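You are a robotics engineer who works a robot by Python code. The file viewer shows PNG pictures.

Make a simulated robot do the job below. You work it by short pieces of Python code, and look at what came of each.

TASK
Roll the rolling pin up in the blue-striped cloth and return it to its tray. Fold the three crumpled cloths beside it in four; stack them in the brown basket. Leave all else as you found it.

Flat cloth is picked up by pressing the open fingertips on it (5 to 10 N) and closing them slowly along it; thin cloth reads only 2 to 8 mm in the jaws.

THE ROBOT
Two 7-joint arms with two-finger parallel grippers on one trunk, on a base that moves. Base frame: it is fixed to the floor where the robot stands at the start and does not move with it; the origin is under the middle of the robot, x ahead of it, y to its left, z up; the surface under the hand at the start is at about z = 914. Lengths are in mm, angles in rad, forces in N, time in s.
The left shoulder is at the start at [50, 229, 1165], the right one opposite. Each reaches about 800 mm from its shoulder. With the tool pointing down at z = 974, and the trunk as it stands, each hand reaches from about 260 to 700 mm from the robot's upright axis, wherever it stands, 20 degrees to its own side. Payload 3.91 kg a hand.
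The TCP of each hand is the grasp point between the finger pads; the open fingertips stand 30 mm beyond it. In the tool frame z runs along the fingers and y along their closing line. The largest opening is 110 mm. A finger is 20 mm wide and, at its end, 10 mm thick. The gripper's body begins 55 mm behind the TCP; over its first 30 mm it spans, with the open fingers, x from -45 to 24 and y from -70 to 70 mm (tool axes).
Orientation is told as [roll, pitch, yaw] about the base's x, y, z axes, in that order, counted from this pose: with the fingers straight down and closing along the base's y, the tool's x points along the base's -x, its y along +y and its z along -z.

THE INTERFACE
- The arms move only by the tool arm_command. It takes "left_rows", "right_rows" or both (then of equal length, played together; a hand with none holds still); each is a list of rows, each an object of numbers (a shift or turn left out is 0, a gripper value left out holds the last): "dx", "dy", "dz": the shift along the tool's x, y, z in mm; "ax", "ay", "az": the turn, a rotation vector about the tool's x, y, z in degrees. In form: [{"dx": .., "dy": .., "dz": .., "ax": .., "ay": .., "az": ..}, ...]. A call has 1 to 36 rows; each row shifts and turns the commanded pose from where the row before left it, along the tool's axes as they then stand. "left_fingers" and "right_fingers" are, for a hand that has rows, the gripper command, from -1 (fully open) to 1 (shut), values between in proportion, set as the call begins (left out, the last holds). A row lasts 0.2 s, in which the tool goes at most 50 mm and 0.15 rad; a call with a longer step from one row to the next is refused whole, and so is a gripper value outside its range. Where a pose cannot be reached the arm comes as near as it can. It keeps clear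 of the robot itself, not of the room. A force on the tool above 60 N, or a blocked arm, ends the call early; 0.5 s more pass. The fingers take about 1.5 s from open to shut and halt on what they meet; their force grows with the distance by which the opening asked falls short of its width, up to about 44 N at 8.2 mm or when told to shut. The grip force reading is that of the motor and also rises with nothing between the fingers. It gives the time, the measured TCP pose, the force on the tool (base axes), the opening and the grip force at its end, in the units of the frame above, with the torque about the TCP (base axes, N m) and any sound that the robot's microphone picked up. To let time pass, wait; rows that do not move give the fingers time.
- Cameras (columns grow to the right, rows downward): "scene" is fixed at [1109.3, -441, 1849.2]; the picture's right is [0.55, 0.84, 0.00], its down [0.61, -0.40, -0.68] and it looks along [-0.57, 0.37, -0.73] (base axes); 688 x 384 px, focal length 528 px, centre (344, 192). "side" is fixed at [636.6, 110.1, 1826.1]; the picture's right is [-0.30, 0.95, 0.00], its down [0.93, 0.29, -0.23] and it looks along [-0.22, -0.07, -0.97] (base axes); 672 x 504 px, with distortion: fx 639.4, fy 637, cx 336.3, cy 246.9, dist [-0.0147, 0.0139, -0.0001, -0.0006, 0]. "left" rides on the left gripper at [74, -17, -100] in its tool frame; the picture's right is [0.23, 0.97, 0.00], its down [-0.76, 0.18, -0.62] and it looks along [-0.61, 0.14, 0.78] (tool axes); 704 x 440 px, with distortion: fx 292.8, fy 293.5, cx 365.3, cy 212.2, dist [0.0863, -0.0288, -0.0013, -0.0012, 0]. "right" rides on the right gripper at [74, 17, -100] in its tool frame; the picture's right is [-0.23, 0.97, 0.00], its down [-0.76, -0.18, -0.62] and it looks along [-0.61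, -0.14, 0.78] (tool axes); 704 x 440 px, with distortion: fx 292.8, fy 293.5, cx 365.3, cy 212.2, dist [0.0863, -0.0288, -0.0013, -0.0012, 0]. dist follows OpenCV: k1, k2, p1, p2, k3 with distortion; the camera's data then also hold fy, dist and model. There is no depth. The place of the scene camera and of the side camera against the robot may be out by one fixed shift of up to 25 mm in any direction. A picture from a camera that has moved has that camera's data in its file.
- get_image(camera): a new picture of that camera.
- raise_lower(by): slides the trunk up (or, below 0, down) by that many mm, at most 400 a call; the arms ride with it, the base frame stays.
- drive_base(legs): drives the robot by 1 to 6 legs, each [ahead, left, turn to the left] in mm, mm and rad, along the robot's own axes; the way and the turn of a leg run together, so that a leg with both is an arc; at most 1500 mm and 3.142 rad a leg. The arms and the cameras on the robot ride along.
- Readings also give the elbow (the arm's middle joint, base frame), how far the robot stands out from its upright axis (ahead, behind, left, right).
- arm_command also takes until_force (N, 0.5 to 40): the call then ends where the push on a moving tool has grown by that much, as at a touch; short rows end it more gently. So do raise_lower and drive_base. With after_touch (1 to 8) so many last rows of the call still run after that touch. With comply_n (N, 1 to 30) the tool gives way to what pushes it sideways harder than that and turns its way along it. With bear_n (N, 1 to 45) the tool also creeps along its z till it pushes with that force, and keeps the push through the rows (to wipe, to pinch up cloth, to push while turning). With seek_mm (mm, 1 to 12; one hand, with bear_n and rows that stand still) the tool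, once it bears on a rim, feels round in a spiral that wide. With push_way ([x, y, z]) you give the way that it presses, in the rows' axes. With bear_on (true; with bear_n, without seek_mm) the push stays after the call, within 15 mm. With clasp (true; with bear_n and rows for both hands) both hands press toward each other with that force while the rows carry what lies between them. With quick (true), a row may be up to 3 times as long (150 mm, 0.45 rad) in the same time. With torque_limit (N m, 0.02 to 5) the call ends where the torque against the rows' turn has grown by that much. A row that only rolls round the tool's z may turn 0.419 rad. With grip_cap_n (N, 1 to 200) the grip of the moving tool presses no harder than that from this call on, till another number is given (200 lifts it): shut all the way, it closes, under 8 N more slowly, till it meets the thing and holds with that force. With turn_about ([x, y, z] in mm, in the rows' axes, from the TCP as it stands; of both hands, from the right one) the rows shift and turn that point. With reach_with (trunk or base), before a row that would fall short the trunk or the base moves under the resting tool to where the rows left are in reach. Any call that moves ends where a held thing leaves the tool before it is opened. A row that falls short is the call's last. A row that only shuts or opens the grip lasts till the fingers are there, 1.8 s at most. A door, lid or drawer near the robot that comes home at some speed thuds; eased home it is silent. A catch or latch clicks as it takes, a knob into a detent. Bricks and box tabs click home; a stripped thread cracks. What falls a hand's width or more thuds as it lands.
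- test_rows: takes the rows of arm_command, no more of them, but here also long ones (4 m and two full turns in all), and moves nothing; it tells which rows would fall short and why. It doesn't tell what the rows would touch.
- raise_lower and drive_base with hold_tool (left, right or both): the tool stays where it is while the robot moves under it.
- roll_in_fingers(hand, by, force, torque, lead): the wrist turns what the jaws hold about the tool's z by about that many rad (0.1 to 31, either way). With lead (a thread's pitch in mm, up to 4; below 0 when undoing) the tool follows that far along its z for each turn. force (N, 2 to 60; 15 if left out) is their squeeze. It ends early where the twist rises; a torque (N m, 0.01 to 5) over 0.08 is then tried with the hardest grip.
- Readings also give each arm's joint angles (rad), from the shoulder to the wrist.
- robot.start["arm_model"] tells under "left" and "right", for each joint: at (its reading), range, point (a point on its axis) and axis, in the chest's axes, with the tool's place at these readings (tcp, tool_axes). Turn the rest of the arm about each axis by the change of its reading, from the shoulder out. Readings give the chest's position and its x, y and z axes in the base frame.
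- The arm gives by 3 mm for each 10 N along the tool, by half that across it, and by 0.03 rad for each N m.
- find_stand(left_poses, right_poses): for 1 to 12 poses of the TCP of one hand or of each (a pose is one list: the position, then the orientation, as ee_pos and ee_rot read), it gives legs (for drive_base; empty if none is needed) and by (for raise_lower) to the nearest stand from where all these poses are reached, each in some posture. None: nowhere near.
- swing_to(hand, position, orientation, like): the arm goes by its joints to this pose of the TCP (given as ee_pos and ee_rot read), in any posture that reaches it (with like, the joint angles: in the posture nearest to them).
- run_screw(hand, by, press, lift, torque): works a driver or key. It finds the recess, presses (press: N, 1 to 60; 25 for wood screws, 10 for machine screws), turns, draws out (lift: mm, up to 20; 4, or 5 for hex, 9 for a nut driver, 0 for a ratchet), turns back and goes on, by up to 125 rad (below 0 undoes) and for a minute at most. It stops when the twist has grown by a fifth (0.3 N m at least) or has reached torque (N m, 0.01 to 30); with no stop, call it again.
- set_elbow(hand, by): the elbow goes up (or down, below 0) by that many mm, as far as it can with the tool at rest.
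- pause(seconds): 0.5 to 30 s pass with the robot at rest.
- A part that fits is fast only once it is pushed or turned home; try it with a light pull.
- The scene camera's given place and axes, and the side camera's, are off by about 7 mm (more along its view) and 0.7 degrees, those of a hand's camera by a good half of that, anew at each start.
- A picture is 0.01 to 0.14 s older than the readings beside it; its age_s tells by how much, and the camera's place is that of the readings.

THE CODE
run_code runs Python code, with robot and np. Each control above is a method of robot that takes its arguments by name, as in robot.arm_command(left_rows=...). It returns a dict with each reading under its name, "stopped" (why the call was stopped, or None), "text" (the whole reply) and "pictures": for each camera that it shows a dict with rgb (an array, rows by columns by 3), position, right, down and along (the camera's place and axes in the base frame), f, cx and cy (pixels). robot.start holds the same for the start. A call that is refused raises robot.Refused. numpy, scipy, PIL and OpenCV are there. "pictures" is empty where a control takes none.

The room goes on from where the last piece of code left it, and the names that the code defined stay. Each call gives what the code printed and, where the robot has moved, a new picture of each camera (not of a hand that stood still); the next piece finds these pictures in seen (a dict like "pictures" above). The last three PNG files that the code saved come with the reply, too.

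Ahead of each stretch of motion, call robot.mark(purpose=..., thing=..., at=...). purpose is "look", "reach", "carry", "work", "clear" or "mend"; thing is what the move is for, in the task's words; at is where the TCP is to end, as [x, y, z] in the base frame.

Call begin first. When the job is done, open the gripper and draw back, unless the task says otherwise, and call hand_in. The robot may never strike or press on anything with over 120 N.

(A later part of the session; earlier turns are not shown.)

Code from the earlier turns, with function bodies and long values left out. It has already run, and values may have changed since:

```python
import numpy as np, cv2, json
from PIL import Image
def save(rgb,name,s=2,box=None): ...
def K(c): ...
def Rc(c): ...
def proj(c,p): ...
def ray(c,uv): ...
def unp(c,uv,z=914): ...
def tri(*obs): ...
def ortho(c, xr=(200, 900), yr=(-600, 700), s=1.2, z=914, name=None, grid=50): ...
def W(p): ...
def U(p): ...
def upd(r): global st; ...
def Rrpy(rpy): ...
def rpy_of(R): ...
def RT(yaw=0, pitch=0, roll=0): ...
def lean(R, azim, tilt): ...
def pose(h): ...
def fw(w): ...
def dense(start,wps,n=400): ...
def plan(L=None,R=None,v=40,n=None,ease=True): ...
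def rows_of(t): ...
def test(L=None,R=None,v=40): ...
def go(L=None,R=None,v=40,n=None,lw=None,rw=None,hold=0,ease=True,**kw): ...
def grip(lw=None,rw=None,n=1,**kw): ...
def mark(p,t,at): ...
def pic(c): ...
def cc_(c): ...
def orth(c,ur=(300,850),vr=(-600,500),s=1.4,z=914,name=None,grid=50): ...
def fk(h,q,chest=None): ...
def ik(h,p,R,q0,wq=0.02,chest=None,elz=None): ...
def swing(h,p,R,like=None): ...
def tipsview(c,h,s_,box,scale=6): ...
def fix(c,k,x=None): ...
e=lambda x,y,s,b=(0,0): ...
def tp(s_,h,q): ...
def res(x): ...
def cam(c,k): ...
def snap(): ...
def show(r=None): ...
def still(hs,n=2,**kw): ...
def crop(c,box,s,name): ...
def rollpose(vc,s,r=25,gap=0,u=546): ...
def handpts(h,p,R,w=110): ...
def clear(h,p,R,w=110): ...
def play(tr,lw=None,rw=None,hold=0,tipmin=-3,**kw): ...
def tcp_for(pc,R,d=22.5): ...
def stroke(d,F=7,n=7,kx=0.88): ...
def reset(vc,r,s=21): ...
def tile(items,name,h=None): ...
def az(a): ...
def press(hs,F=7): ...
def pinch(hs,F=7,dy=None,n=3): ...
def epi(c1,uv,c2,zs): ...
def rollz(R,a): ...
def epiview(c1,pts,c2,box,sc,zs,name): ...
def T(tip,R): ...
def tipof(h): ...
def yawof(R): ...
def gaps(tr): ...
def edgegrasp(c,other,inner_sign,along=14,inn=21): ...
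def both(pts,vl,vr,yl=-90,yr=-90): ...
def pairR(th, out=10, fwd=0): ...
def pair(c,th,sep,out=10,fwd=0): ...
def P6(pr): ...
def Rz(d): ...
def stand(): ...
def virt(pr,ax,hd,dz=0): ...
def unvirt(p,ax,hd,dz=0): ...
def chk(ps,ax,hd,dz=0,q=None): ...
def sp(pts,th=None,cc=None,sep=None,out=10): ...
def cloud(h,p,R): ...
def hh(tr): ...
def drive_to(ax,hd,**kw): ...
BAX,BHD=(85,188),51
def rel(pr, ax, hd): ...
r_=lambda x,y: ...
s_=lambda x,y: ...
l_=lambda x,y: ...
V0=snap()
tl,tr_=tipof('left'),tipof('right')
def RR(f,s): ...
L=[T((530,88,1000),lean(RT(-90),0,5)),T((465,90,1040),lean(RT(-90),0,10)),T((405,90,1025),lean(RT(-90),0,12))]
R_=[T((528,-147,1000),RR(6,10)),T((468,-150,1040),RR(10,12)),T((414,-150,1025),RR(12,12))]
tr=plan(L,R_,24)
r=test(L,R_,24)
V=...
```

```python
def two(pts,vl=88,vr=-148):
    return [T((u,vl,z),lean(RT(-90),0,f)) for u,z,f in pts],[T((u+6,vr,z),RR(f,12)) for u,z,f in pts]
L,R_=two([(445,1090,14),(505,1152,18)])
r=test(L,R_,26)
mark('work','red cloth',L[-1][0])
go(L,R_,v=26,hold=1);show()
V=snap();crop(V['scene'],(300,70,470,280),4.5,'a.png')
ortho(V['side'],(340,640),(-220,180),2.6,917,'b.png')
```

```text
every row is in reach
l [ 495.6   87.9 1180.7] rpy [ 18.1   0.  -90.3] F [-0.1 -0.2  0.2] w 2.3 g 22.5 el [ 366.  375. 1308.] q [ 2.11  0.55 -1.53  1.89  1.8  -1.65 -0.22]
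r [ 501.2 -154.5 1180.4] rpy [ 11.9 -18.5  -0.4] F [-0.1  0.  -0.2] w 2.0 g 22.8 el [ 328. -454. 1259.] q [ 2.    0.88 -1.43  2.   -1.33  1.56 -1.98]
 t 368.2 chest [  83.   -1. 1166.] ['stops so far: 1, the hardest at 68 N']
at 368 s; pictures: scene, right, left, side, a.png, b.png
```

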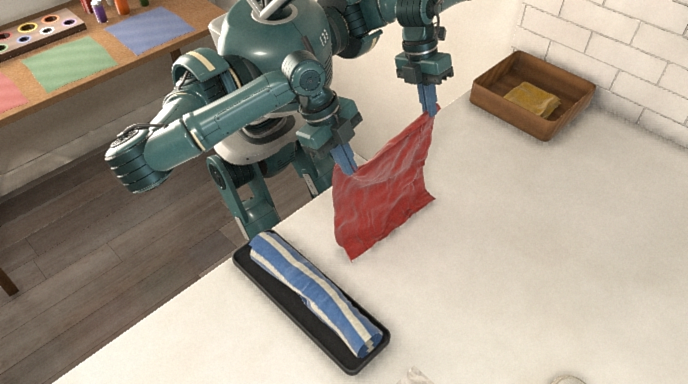

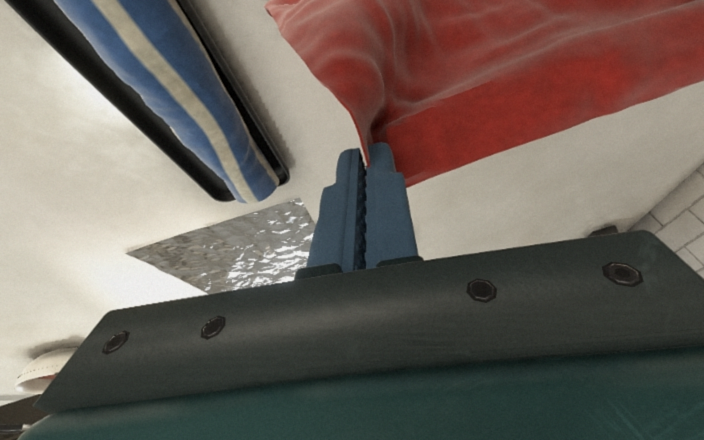

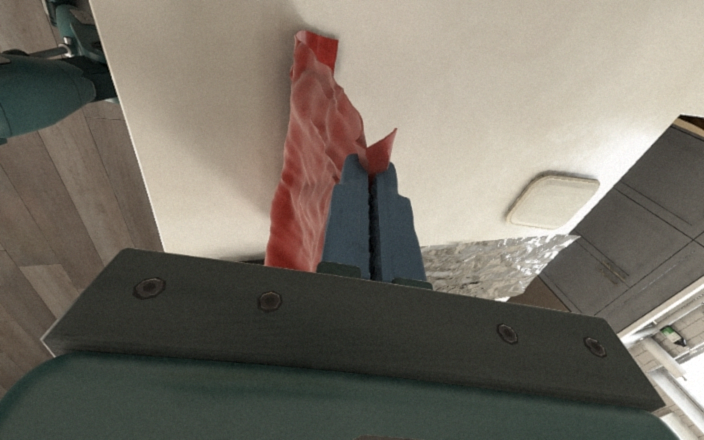

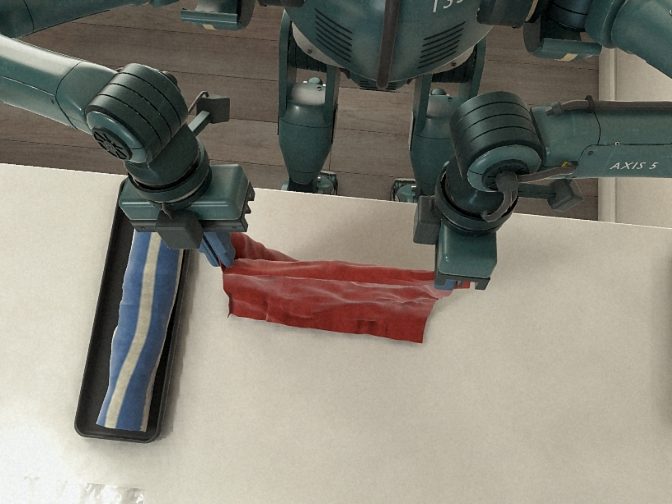

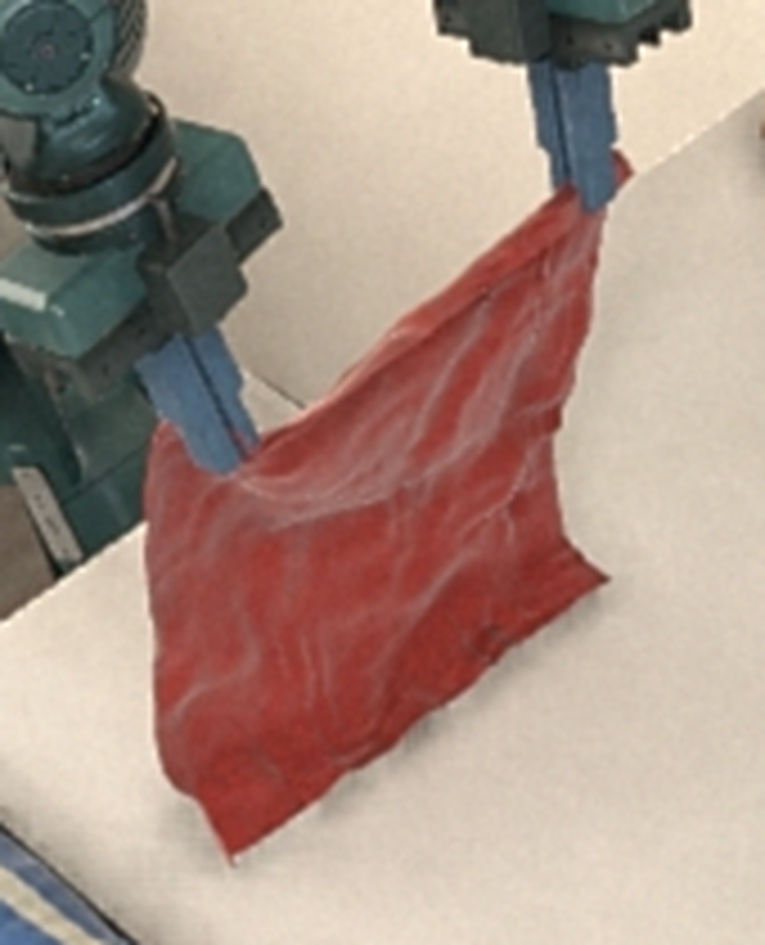

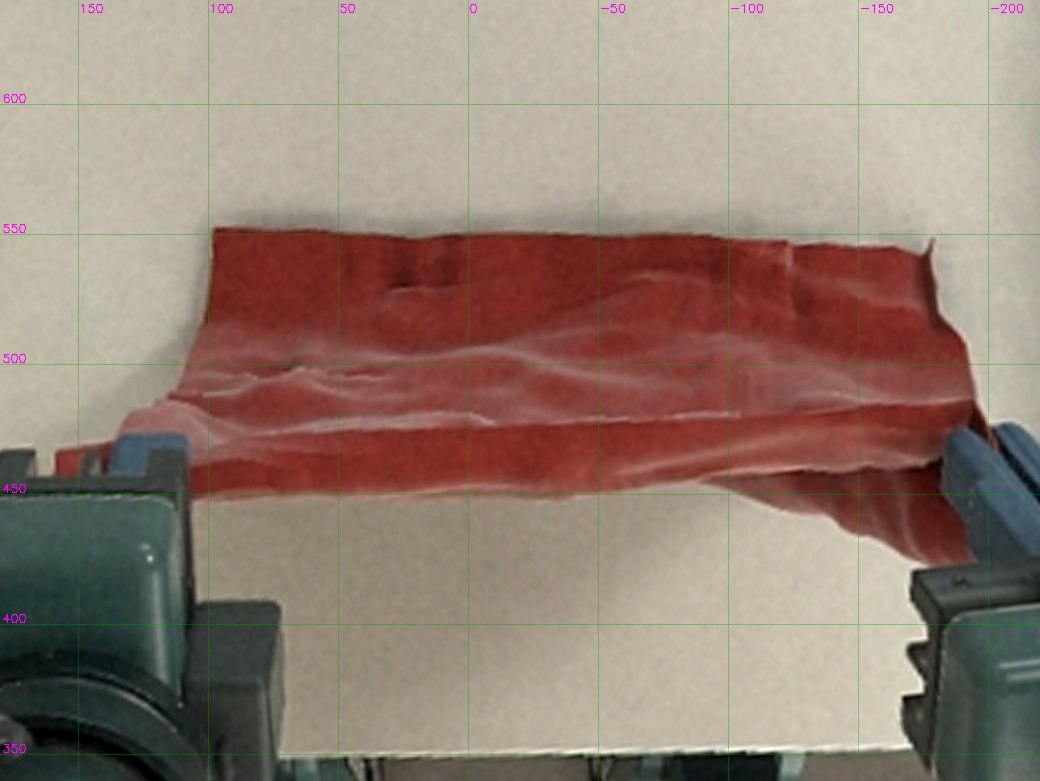

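```python
L,R_=two([(468,1118,15),(425,1076,12),(394,1040,10)],vl=82,vr=-153)
L2=[T((428,80,1032),lean(RT(-90),0,6)),T((482,78,998),RT(-90)),T((522,78,955),lean(RT(-90),0,-6)),T((536,78,927),lean(RT(-90),0,-8))]
R2=[T((432,-154,1032),RR(8,14)),T((482,-155,998),RR(4,20)),T((520,-155,955),RR(0,26)),T((532,-155,928),RR(0,30))]
r=test(L+L2,R_+R2,24)
if 'every row is in reach' in r['text']:
    mark('work','red cloth',L2[-1][0])
    t1=plan(L,R_,24);play(t1)
    V0=snap()
    go(L2,R2,v=22,hold=1);show()
    V=snap()
    ortho(V0['side'],(340,640),(-220,180),2.2,917,'c.png')
    ortho(V['side'],(340,640),(-220,180),2.6,917,'a.png')
    tile([(V['left'],(150,0,550,280),1.7),(V['right'],(200,0,600,280),1.7)],'b.png')
```

```text
every row is in reach
l [540.9  77.2 956.5] rpy [ -7.9   0.  -90.3] F [-0.2 -0.1  0. ] w 2.3 g 22.6 el [ 421.  337. 1188.] q [ 1.66  0.41 -1.76  1.56  1.78 -1.48 -0.47]
r [ 532.1 -170.5  954.1] rpy [30.  -0.1 -0.1] F [-0.2 -0.1 -0.2] w 2.0 g 22.8 el [ 322. -478. 1152.] q [ 1.5   1.   -1.63  1.84 -1.26  1.08 -2.4 ]
 t 373.3 chest [  83.   -1. 1167.] ['stops so far: 1, the hardest at 68 N']
at 374 s; pictures: scene, right, left, side, c.png, a.png, b.png
```

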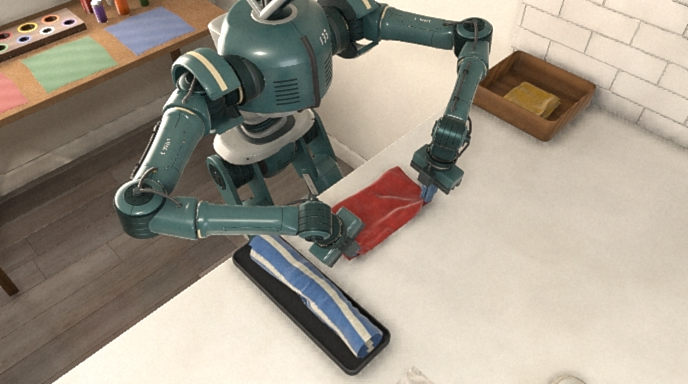

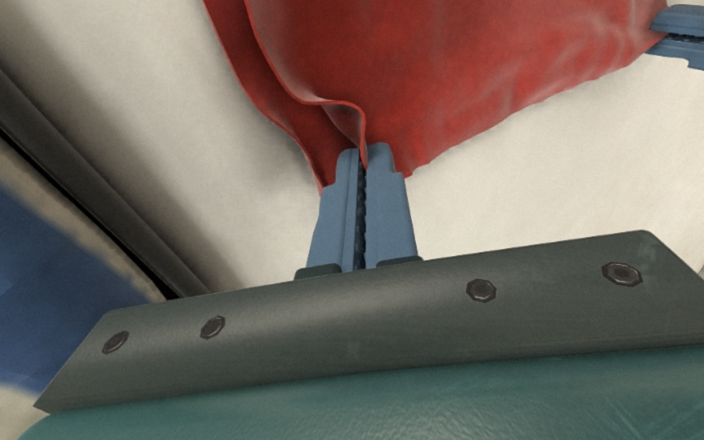

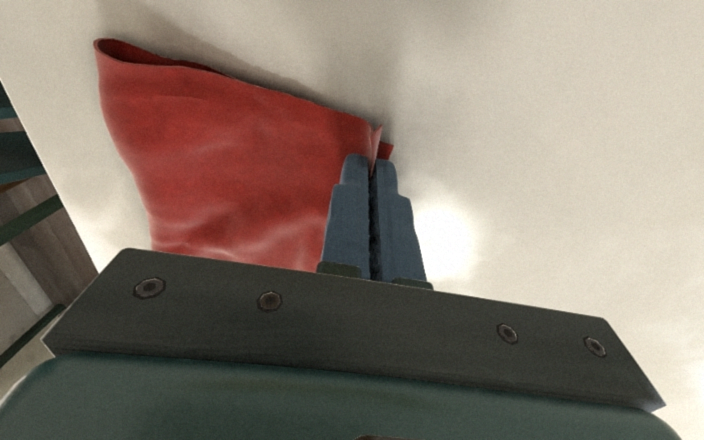

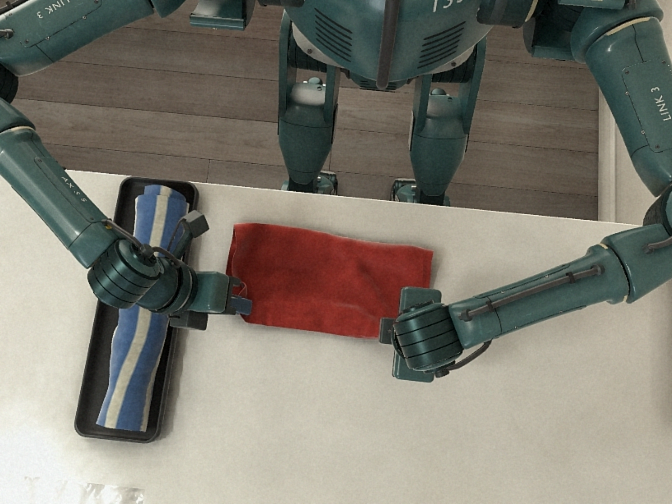

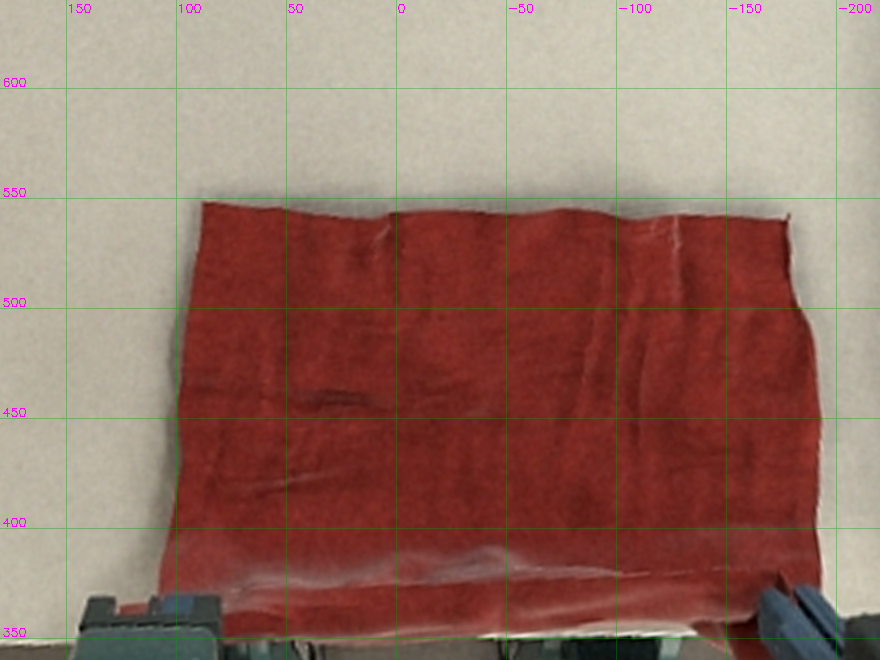

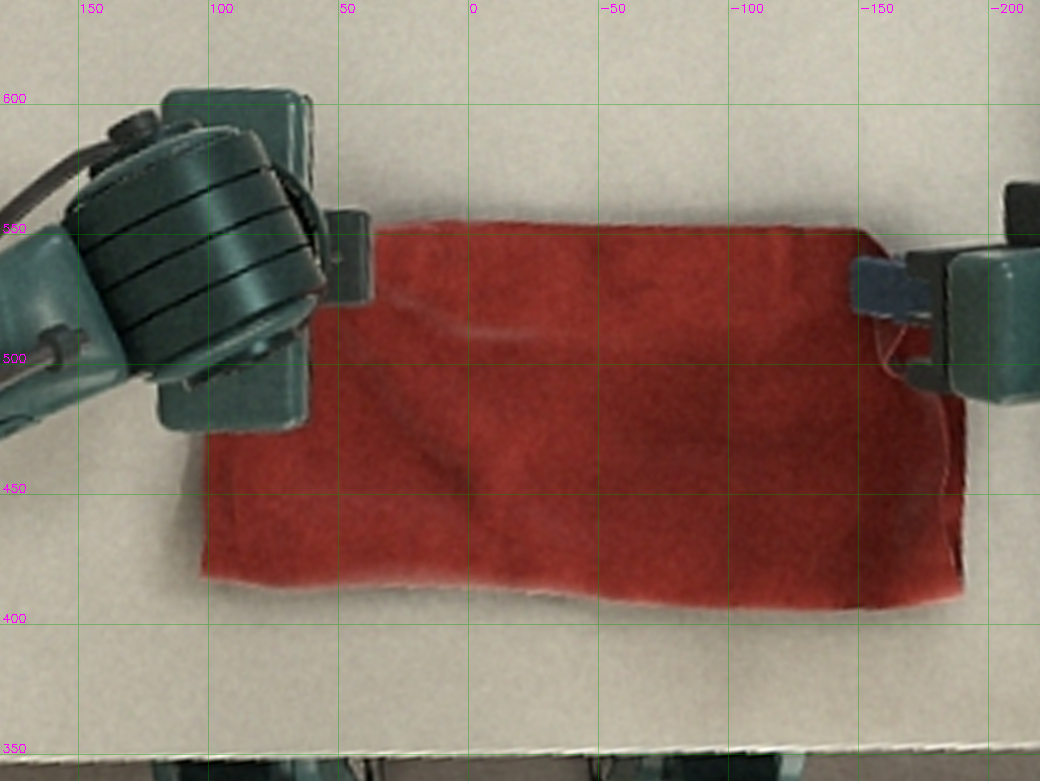

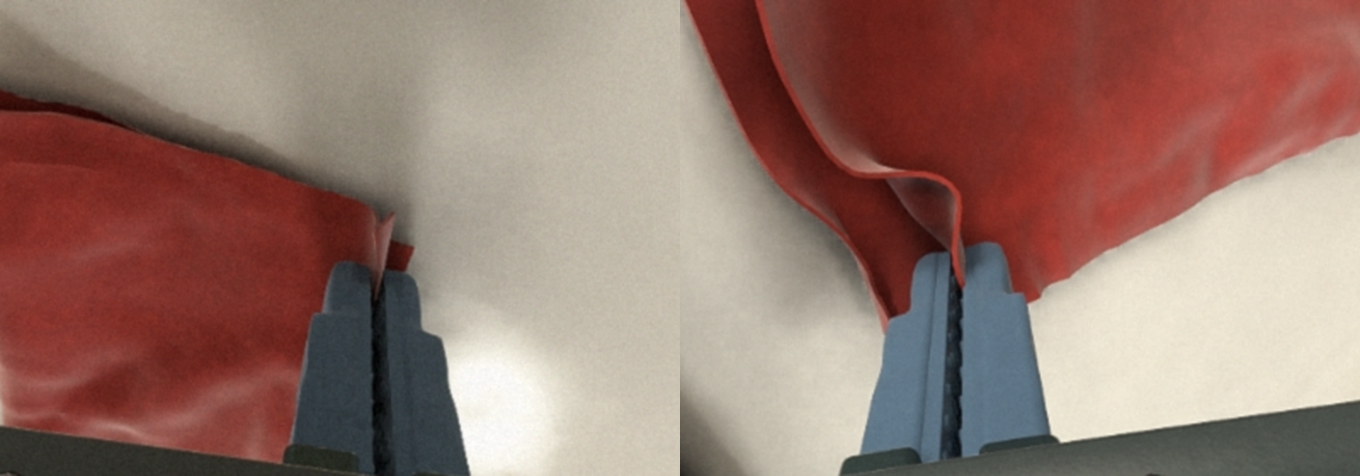

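```python
mark('clear','red cloth',(535,78,1000))
go([T((531,77,925),lean(RT(-90),0,-8))],[T((526,-154,928),RR(0,28))],n=2)
grip(lw=32,rw=24)
L=[T((534,78,950),lean(RT(-90),0,-6)),T((500,85,985),RT(-70))];R_=[T((527,-158,955),RR(0,20)),T((535,-150,990),RT(-35))]
go(L,R_,v=36);show()
V=snap()
ortho(V['side'],(340,640),(-220,180),2.6,917,'a.png')
tile([(V['left'],(200,0,600,280),1.7),(V['right'],(200,0,600,280),1.7)],'b.png')
crop(V['scene'],(310,140,460,280),6,'c.png')
```

```text
l [ 500.4   84.9 1014.6] rpy [  0.    0.2 -70.2] F [-0.1  0.3  0.2] w 32.4 g 0.0 el [ 401.  366. 1235.] q [ 1.83  0.51 -1.76  1.85  1.78 -1.46  0.07]
r [ 535.6 -149.4 1019.4] rpy [ -0.2  -0.1 -35. ] F [ 0.   0.2 -0.1] w 24.1 g 0.1 el [ 384. -408. 1222.] q [ 1.81  0.68 -1.74  1.8  -1.4   1.52 -1.43]
 t 377.8 chest [  83.   -1. 1166.] ['stops so far: 1, the hardest at 68 N']
at 378 s; pictures: scene, right, left, side, a.png, b.png, c.png
```

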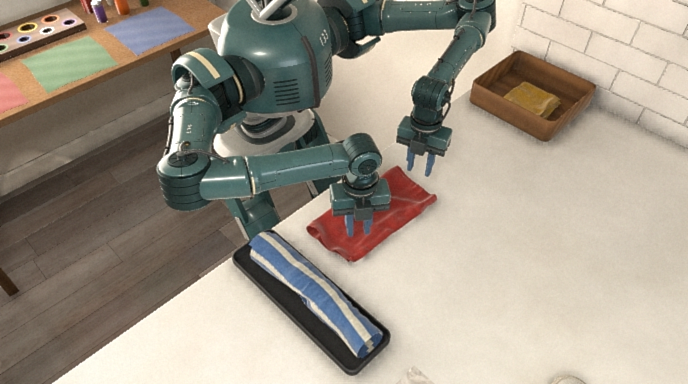

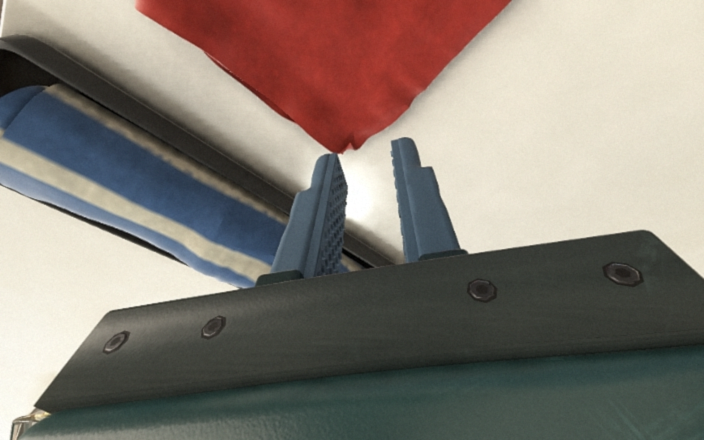

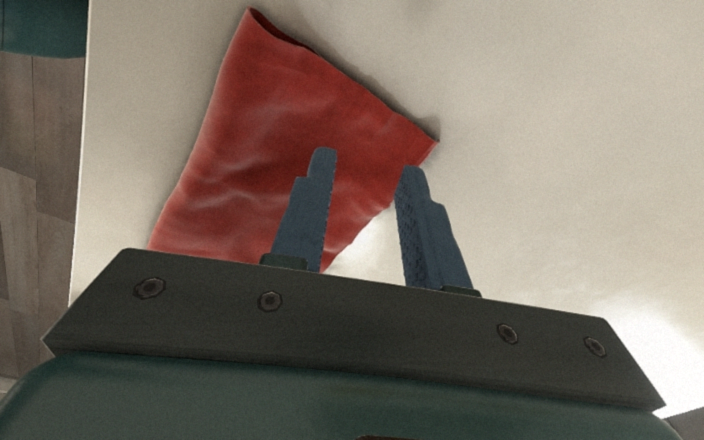

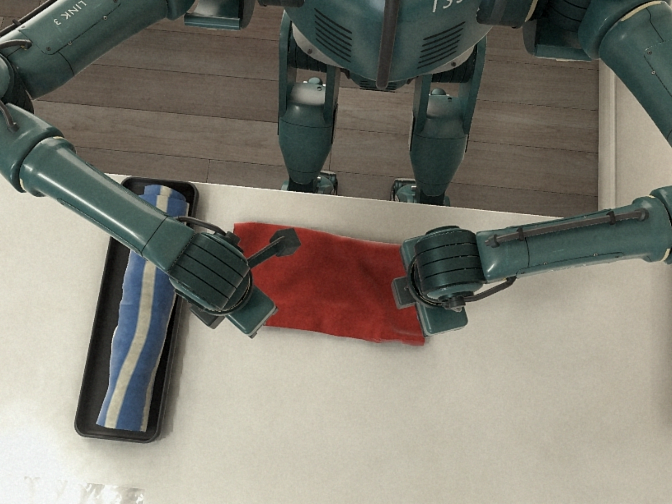

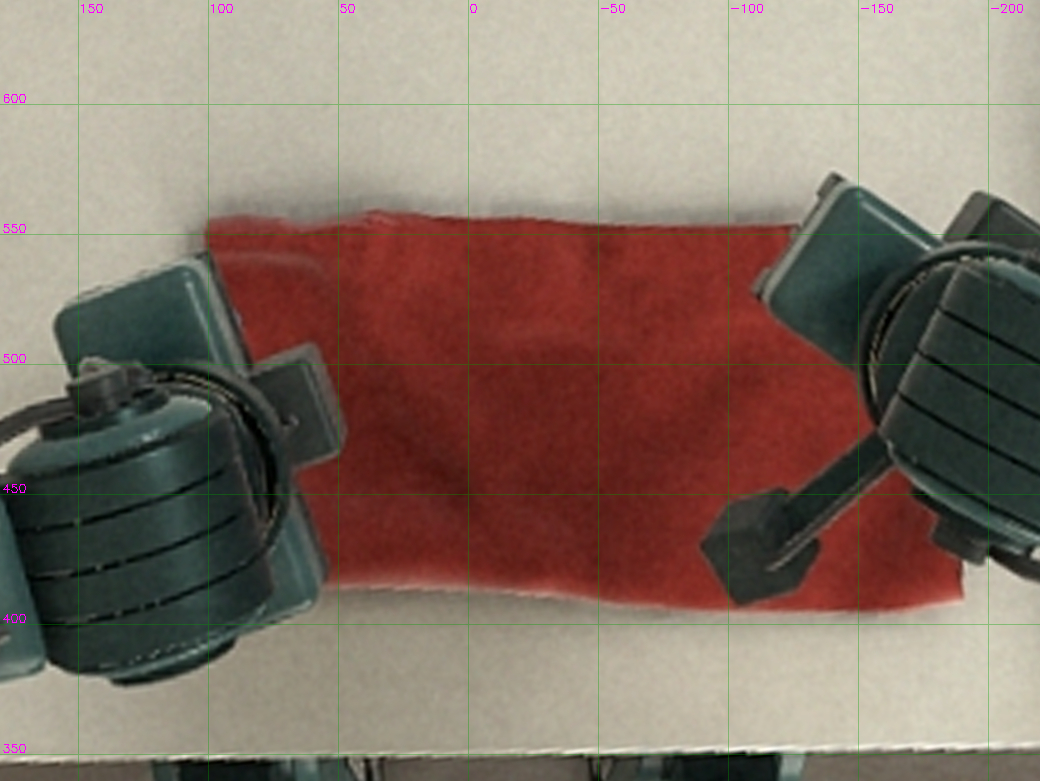

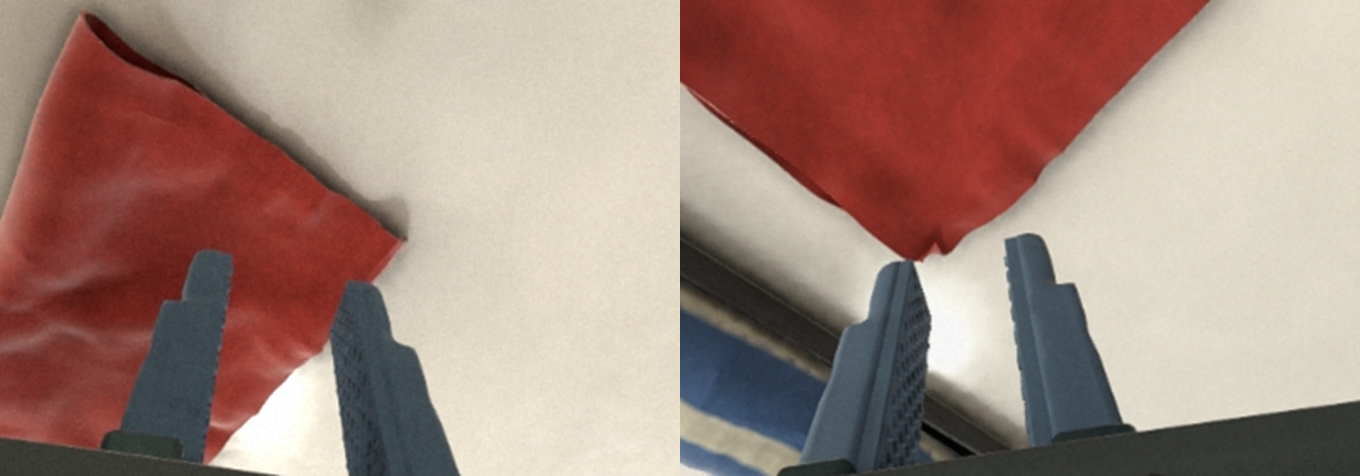

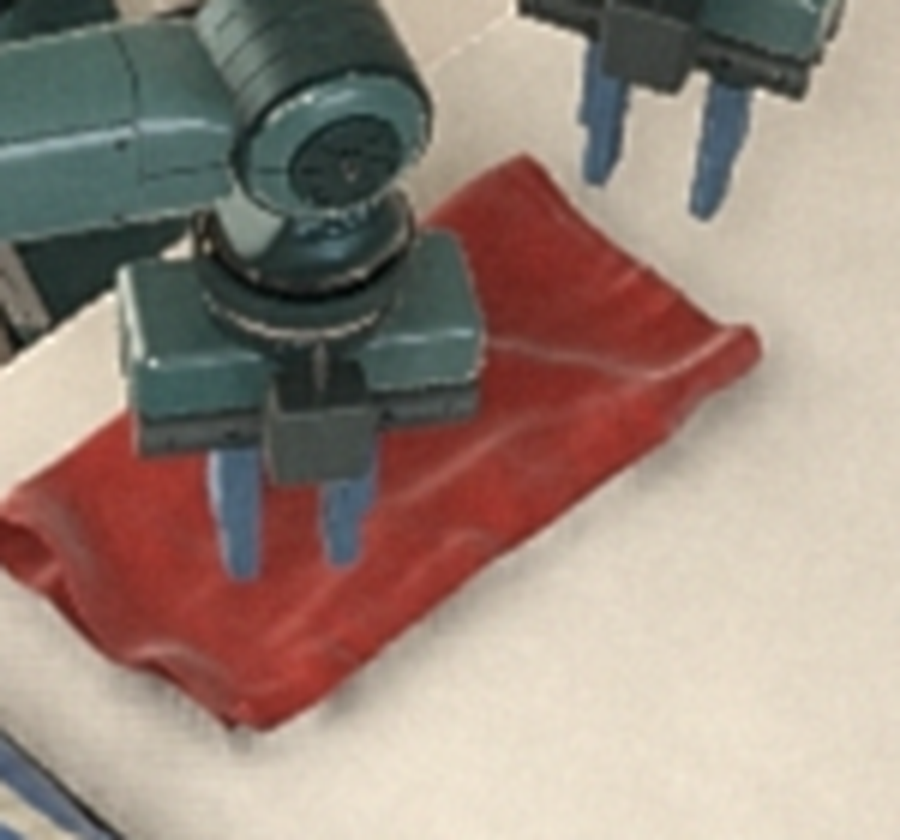

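```python
cm=np.array([478.5,-44,0]);SEP=101;TH=-1.3
l1,r1=pair(cm+[0,0,962],TH,SEP+12,8,0);l2,r2=pair(cm+[0,0,922],TH,SEP,7,0)
L=[T((450,70,988),lean(RT(-35),0,3)),T((425,20,982),lean(RT(-10),0,7)),l1,l2]
R_=[T((552,-135,992),lean(RT(-105),180,2)),T((555,-95,984),lean(RT(-165),180,7)),r1,r2]
tr=plan(L,R_,42);print(hh(tr));r=test(L,R_,42)
if min(hh(tr))>15 and 'every row is in reach' in r['text']:
    mark('reach','red cloth',l2[0])
    play(tr,lw=66,rw=66);show()
    V0=snap()
    pinch(['left','right'],8,n=5)
    tl,tr_=tipof('left'),tipof('right');c1=(tl+tr_)/2;print(tl,tr_)
    SEP=float(np.linalg.norm(tl-tr_))
    l3,r3=pair(c1+[0,0,75],TH,SEP,8,0)
    mark('work','red cloth',l3[0])
    go([l3],[r3],v=20);show()
    V=snap()
    tile([(V0['left'],(0,0,704,280),0.95),(V0['right'],(0,0,704,280),0.95)],'a.png')
    tile([(V['left'],(180,0,560,280),1.8),(V['right'],(170,0,550,280),1.8)],'b.png')
```

```text
[85, 83, 80, 78, 79, 81, 85, 91, 98, 107, 104, 96, 90, 87, 86, 83, 75, 63, 54, 53, 54, 48, 47, 38, 32]
every row is in reach
l [424.1 -43.4 953.3] rpy [-0.1 -6.8 -1. ] F [-0.1  0.2  0.7] w 66.4 g 0.0 el [ 432.  240. 1239.] q [ 1.82  0.09 -1.87  1.92  1.6  -1.25  1.77]
r [531.6 -45.1 951.4] rpy [ -0.3  -6.8 178.7] F [ 0.2  0.1 -0.3] w 65.7 g 0.1 el [ 430. -308. 1223.] q [ 1.78  0.32 -1.94  1.58 -1.24  1.31  1.19]
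 t 383.1 chest [  83.   -1. 1166.] ['stops so far: 1, the hardest at 68 N']
l [424.7 -43.3 946.3] rpy [ 0.1 -7.  -1.1] F [-0.2 -1.   7.4] w 66.3 g 0.1 el [ 434.  239. 1234.] q [ 1.81  0.09 -1.88  1.91  1.59 -1.25  1.77]
r [531.5 -45.  946.4] rpy [ -0.4  -6.3 178.8] F [0.7 0.4 8.3] w 65.5 g 0.0 el [ 431. -308. 1220.] q [ 1.78  0.32 -1.94  1.58 -1.26  1.3   1.19]
 t 385.2 chest [  82.   -1. 1166.] ['stops so far: 1, the hardest at 68 N']
l [425.2 -43.7 946.2] rpy [-0.1 -7.2 -1. ] F [1.3 0.2 5.9] w 9.8 g 18.4 el [ 434.  239. 1233.] q [ 1.81  0.09 -1.88  1.91  1.58 -1.25  1.78]
r [530.4 -44.2 946.5] rpy [ -0.1  -6.7 178.7] F [-2.8 -0.2 10.8] w 4.2 g 23.1 el [ 431. -306. 1220.] q [ 1.77  0.32 -1.94  1.58 -1.25  1.31  1.19]
 t 390.0 chest [  82.   -1. 1166.] ['stops so far: 1, the hardest at 68 N']
[428.94590808 -43.78785466 916.43788463] [526.9138344  -44.03282587 916.70516046]
l [ 426.   -41.8 1018.2] rpy [-0.3 -7.7 -1. ] F [-0.1  0.1 -0.1] w 9.5 g 16.9 el [ 424.  253. 1267.] q [ 1.91  0.13 -1.74  1.92  1.72 -1.36  1.72]
r [ 531.4  -45.9 1017.3] rpy [ -0.2  -8.1 178.8] F [-0.1 -0.2 -0.3] w 4.2 g 22.4 el [ 422. -312. 1251.] q [ 1.88  0.34 -1.86  1.56 -1.14  1.45  1.16]
 t 391.8 chest [  83.   -1. 1166.] ['stops so far: 1, the hardest at 68 N']
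at 392 s; pictures: scene, right, left, side, a.png, b.png
```

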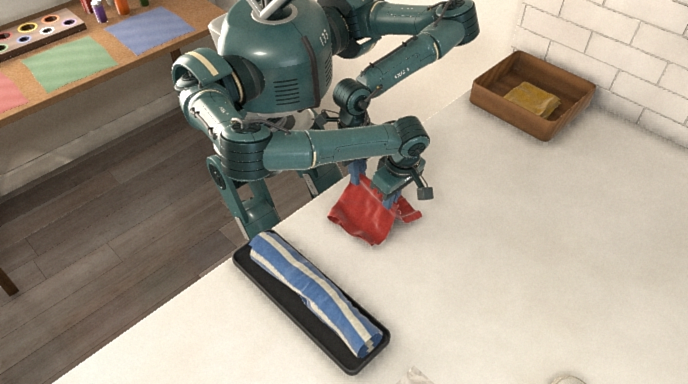

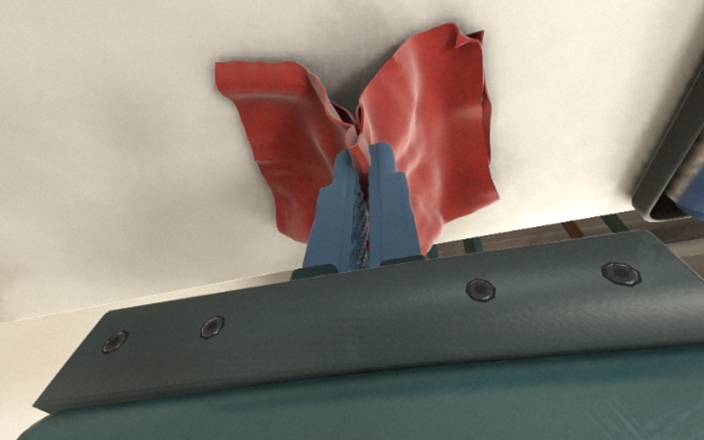

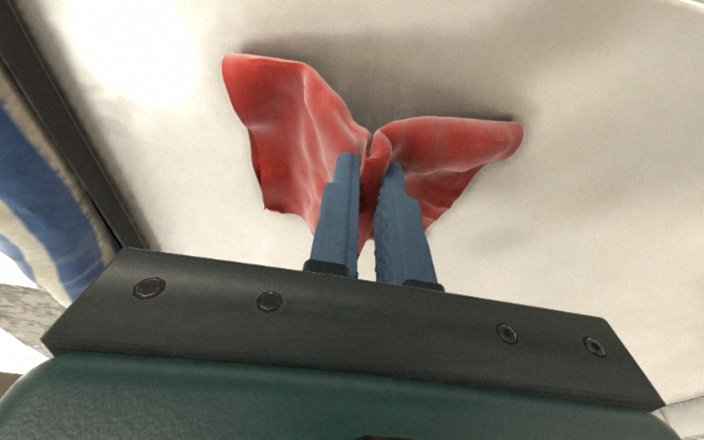

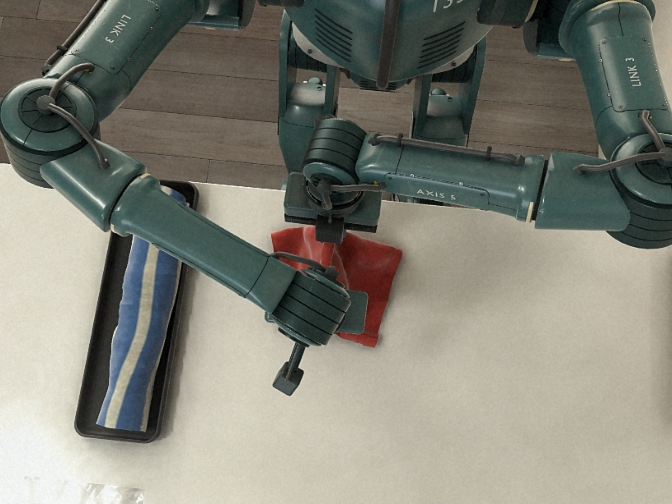

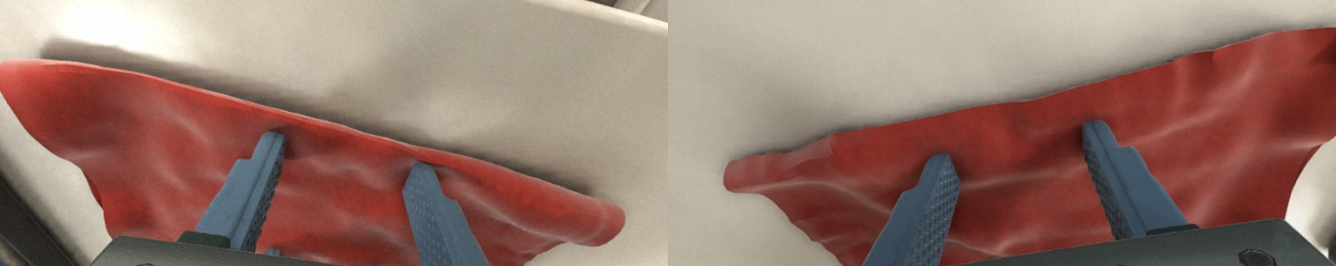

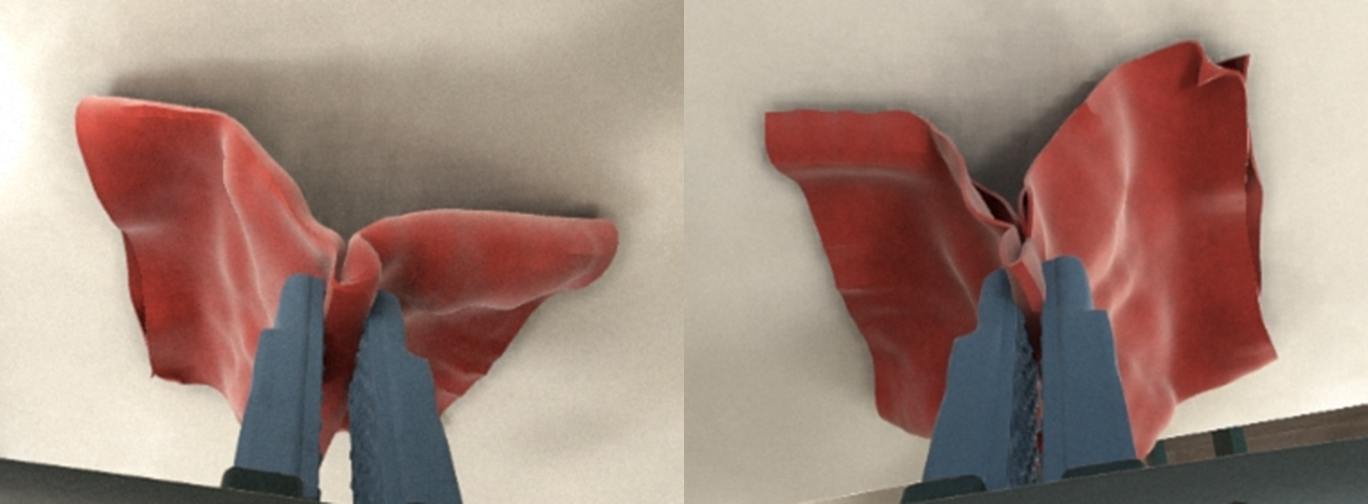

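```python
e0=pair((505,408,1105),0,SEP,9,15);ve=[virt(x,BAX,BHD) for x in e0]
w1=pair((490,-65,1065),-12,SEP,9,5);w2=pair((505,-130,1100),-35,SEP,9,11)
L=[w1[0],w2[0],ve[0]];R_=[w1[1],w2[1],ve[1]]
tr=plan(L,R_,32);print(hh(tr),gaps(tr));r=test(L,R_,32)
if min(hh(tr))>15 and 'every row is in reach' in r['text']:
    mark('carry','red cloth',pair((505,614,960),0,SEP,9,4)[0][0])
    play(tr);show()
    drive_to(BAX,BHD);show();print(stand(),tipof('left'),tipof('right'))
    V=snap()
    tile([(V['left'],(200,0,560,280),1.9),(V['right'],(180,0,540,280),1.9)],'b.png')
    a_=ortho(V['left'],(330,680),(380,760),1.8,976);b_=ortho(V['right'],(330,680),(380,760),1.8,976)
    Image.fromarray(np.hstack([a_,b_])).save('a.png')
```

```text
[31, 32, 34, 35, 35, 35, 35, 35, 36, 36, 36, 36, 36] [97, 98, 98, 99, 98, 97, 97, 97, 98, 98, 98, 98, 98]
every row is in reach
l [ 478.6 -148.9 1133.2] rpy [ 15.4  -8.7 -53.3] F [-0.2  0.2  0.2] w 8.3 g 23.8 el [ 396.  142. 1304.] q [ 2.05 -0.22 -1.58  1.33  1.75 -1.61  0.63]
r [ 548.3 -231.1 1133. ] rpy [-14.8  -8.8 131.8] F [-0.3 -0.1 -0.5] w 4.0 g 22.1 el [ 302. -473. 1263.] q [ 2.13  0.97 -1.83  1.73 -1.09  1.46  1.62]
 t 394.7 chest [  83.   -1. 1166.] ['stops so far: 1, the hardest at 68 N']
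leg [ 86.7 174.8] 0.88
l [ 446.6  407.2 1132.9] rpy [15.5 -8.4 -2.1] F [-0.2 -0.2  0.2] w 8.5 g 25.0 el [ 169.  524. 1304.] q [ 2.05 -0.23 -1.58  1.32  1.75 -1.61  0.62]
r [ 554.1  409.8 1132.9] rpy [ -15.3   -8.9 -177.1] F [ 0.1 -0.2 -0.4] w 4.0 g 22.1 el [ 588.   65. 1262.] q [ 2.13  0.98 -1.83  1.74 -1.09  1.45  1.62]
 t 397.9 chest [  83.  192. 1166.] ['stops so far: 1, the hardest at 68 N']
(array([ 82.72420162, 192.22654985,   0.        ]), np.float64(51.64802042998109)) [ 451.15082896  415.03017086 1104.30663279] [ 549.25912831  417.44766916 1104.30990779]
at 399 s; pictures: scene, right, left, side, b.png, a.png
```

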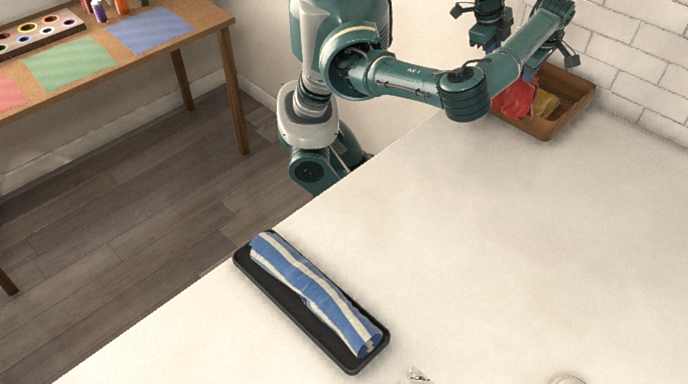

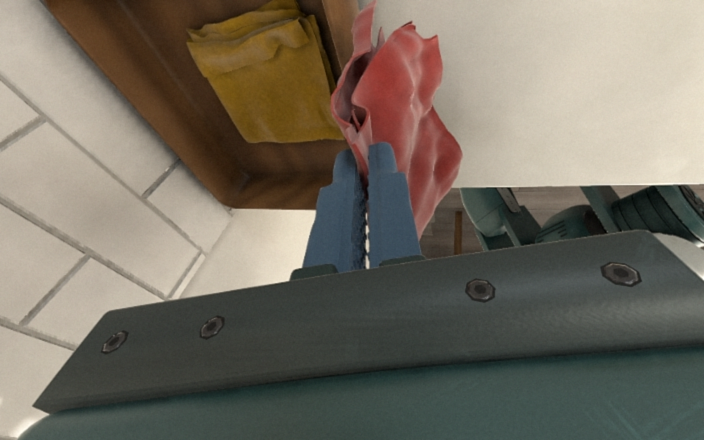

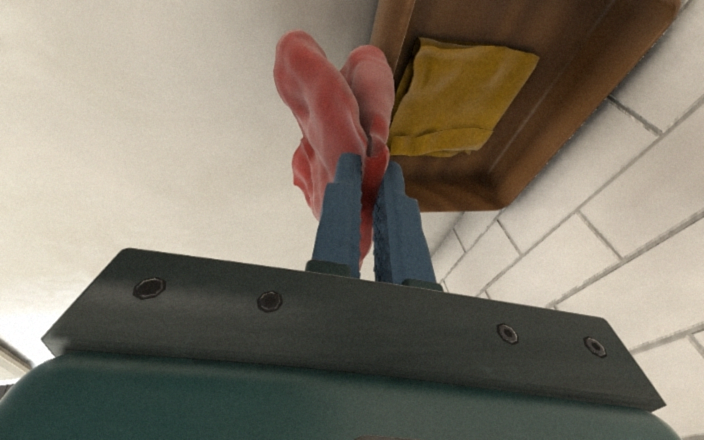

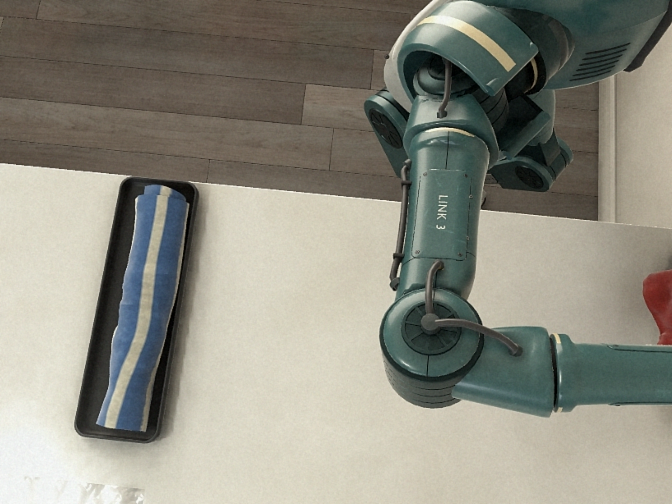

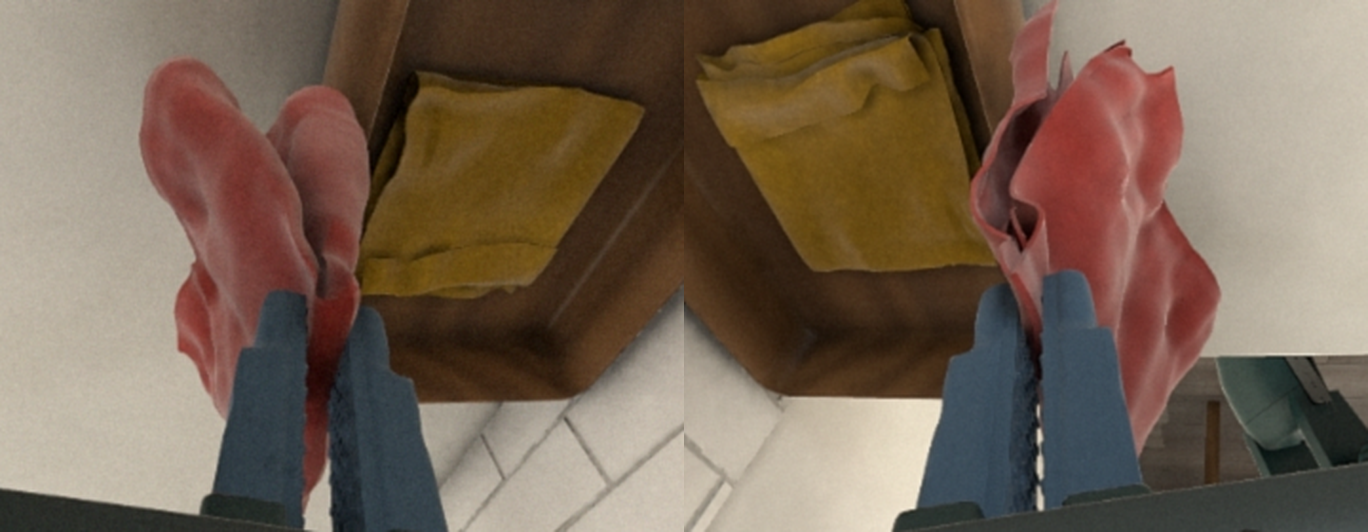

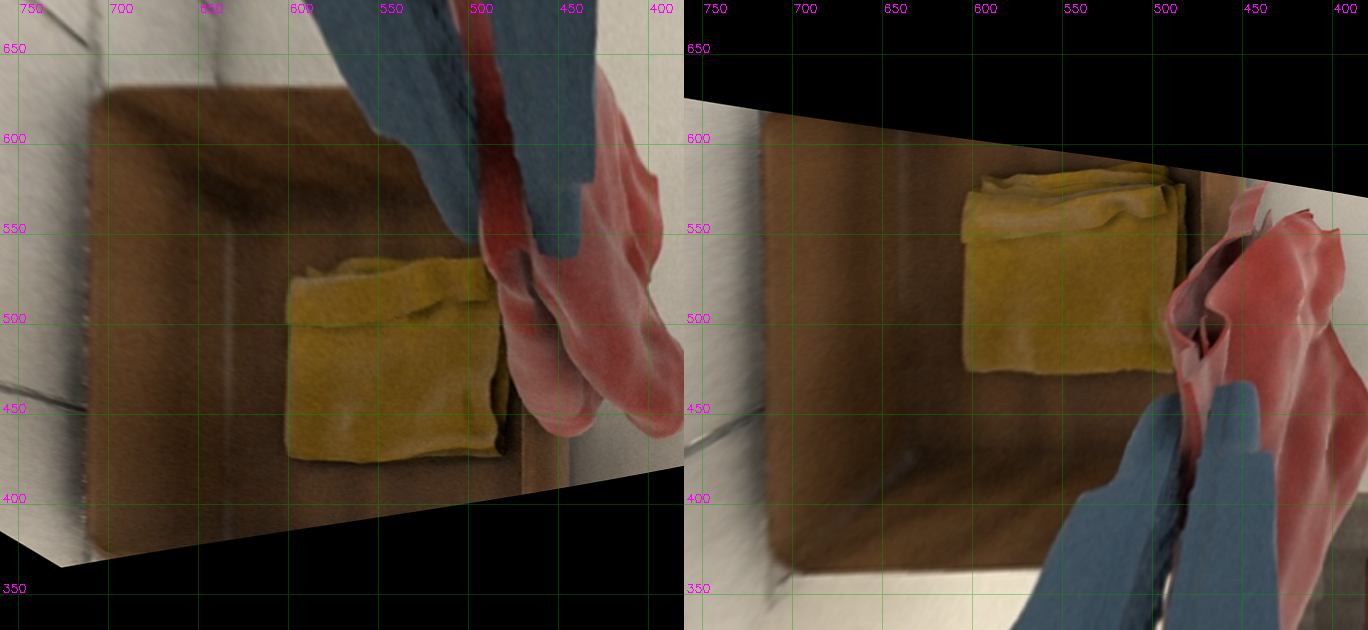

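```python
BP=[(415,1050,15),(438,1026,14),(475,1012,12),(525,1002,10),(572,988,8),(600,972,6),(613,957,4)]
ps=[pair((505,v_,z_),0,SEP,9,f_) for v_,z_,f_ in BP]
L=[p_[0] for p_ in ps];R_=[p_[1] for p_ in ps]
r=test(L,R_,22)
if 'every row is in reach' in r['text']:
    mark('carry','red cloth',L[-1][0])
    go(L,R_,v=22,hold=1);show()
    V=snap()
    tile([(V['left'],(60,0,520,280),1.5),(V['right'],(220,0,680,280),1.5)],'b.png')
```

```text
every row is in reach
l [451.5 611.2 986.2] rpy [ 4.2 -9.  -0.6] F [-0.2 -0.2  0.1] w 8.5 g 25.0 el [ 122.  618. 1198.] q [ 1.68  0.08 -1.74  1.13  1.65 -1.33  0.14]
r [557.9 611.3 986. ] rpy [  -4.3   -8.9 -179.3] F [ 0.  -0.4 -0.2] w 4.0 g 21.7 el [ 513.  308. 1197.] q [ 1.69  0.18 -1.89  0.7  -1.1   1.43  1.36]
 t 402.3 chest [  83.  192. 1167.] ['stops so far: 1, the hardest at 68 N']
at 402 s; pictures: scene, right, left, side, b.png
```

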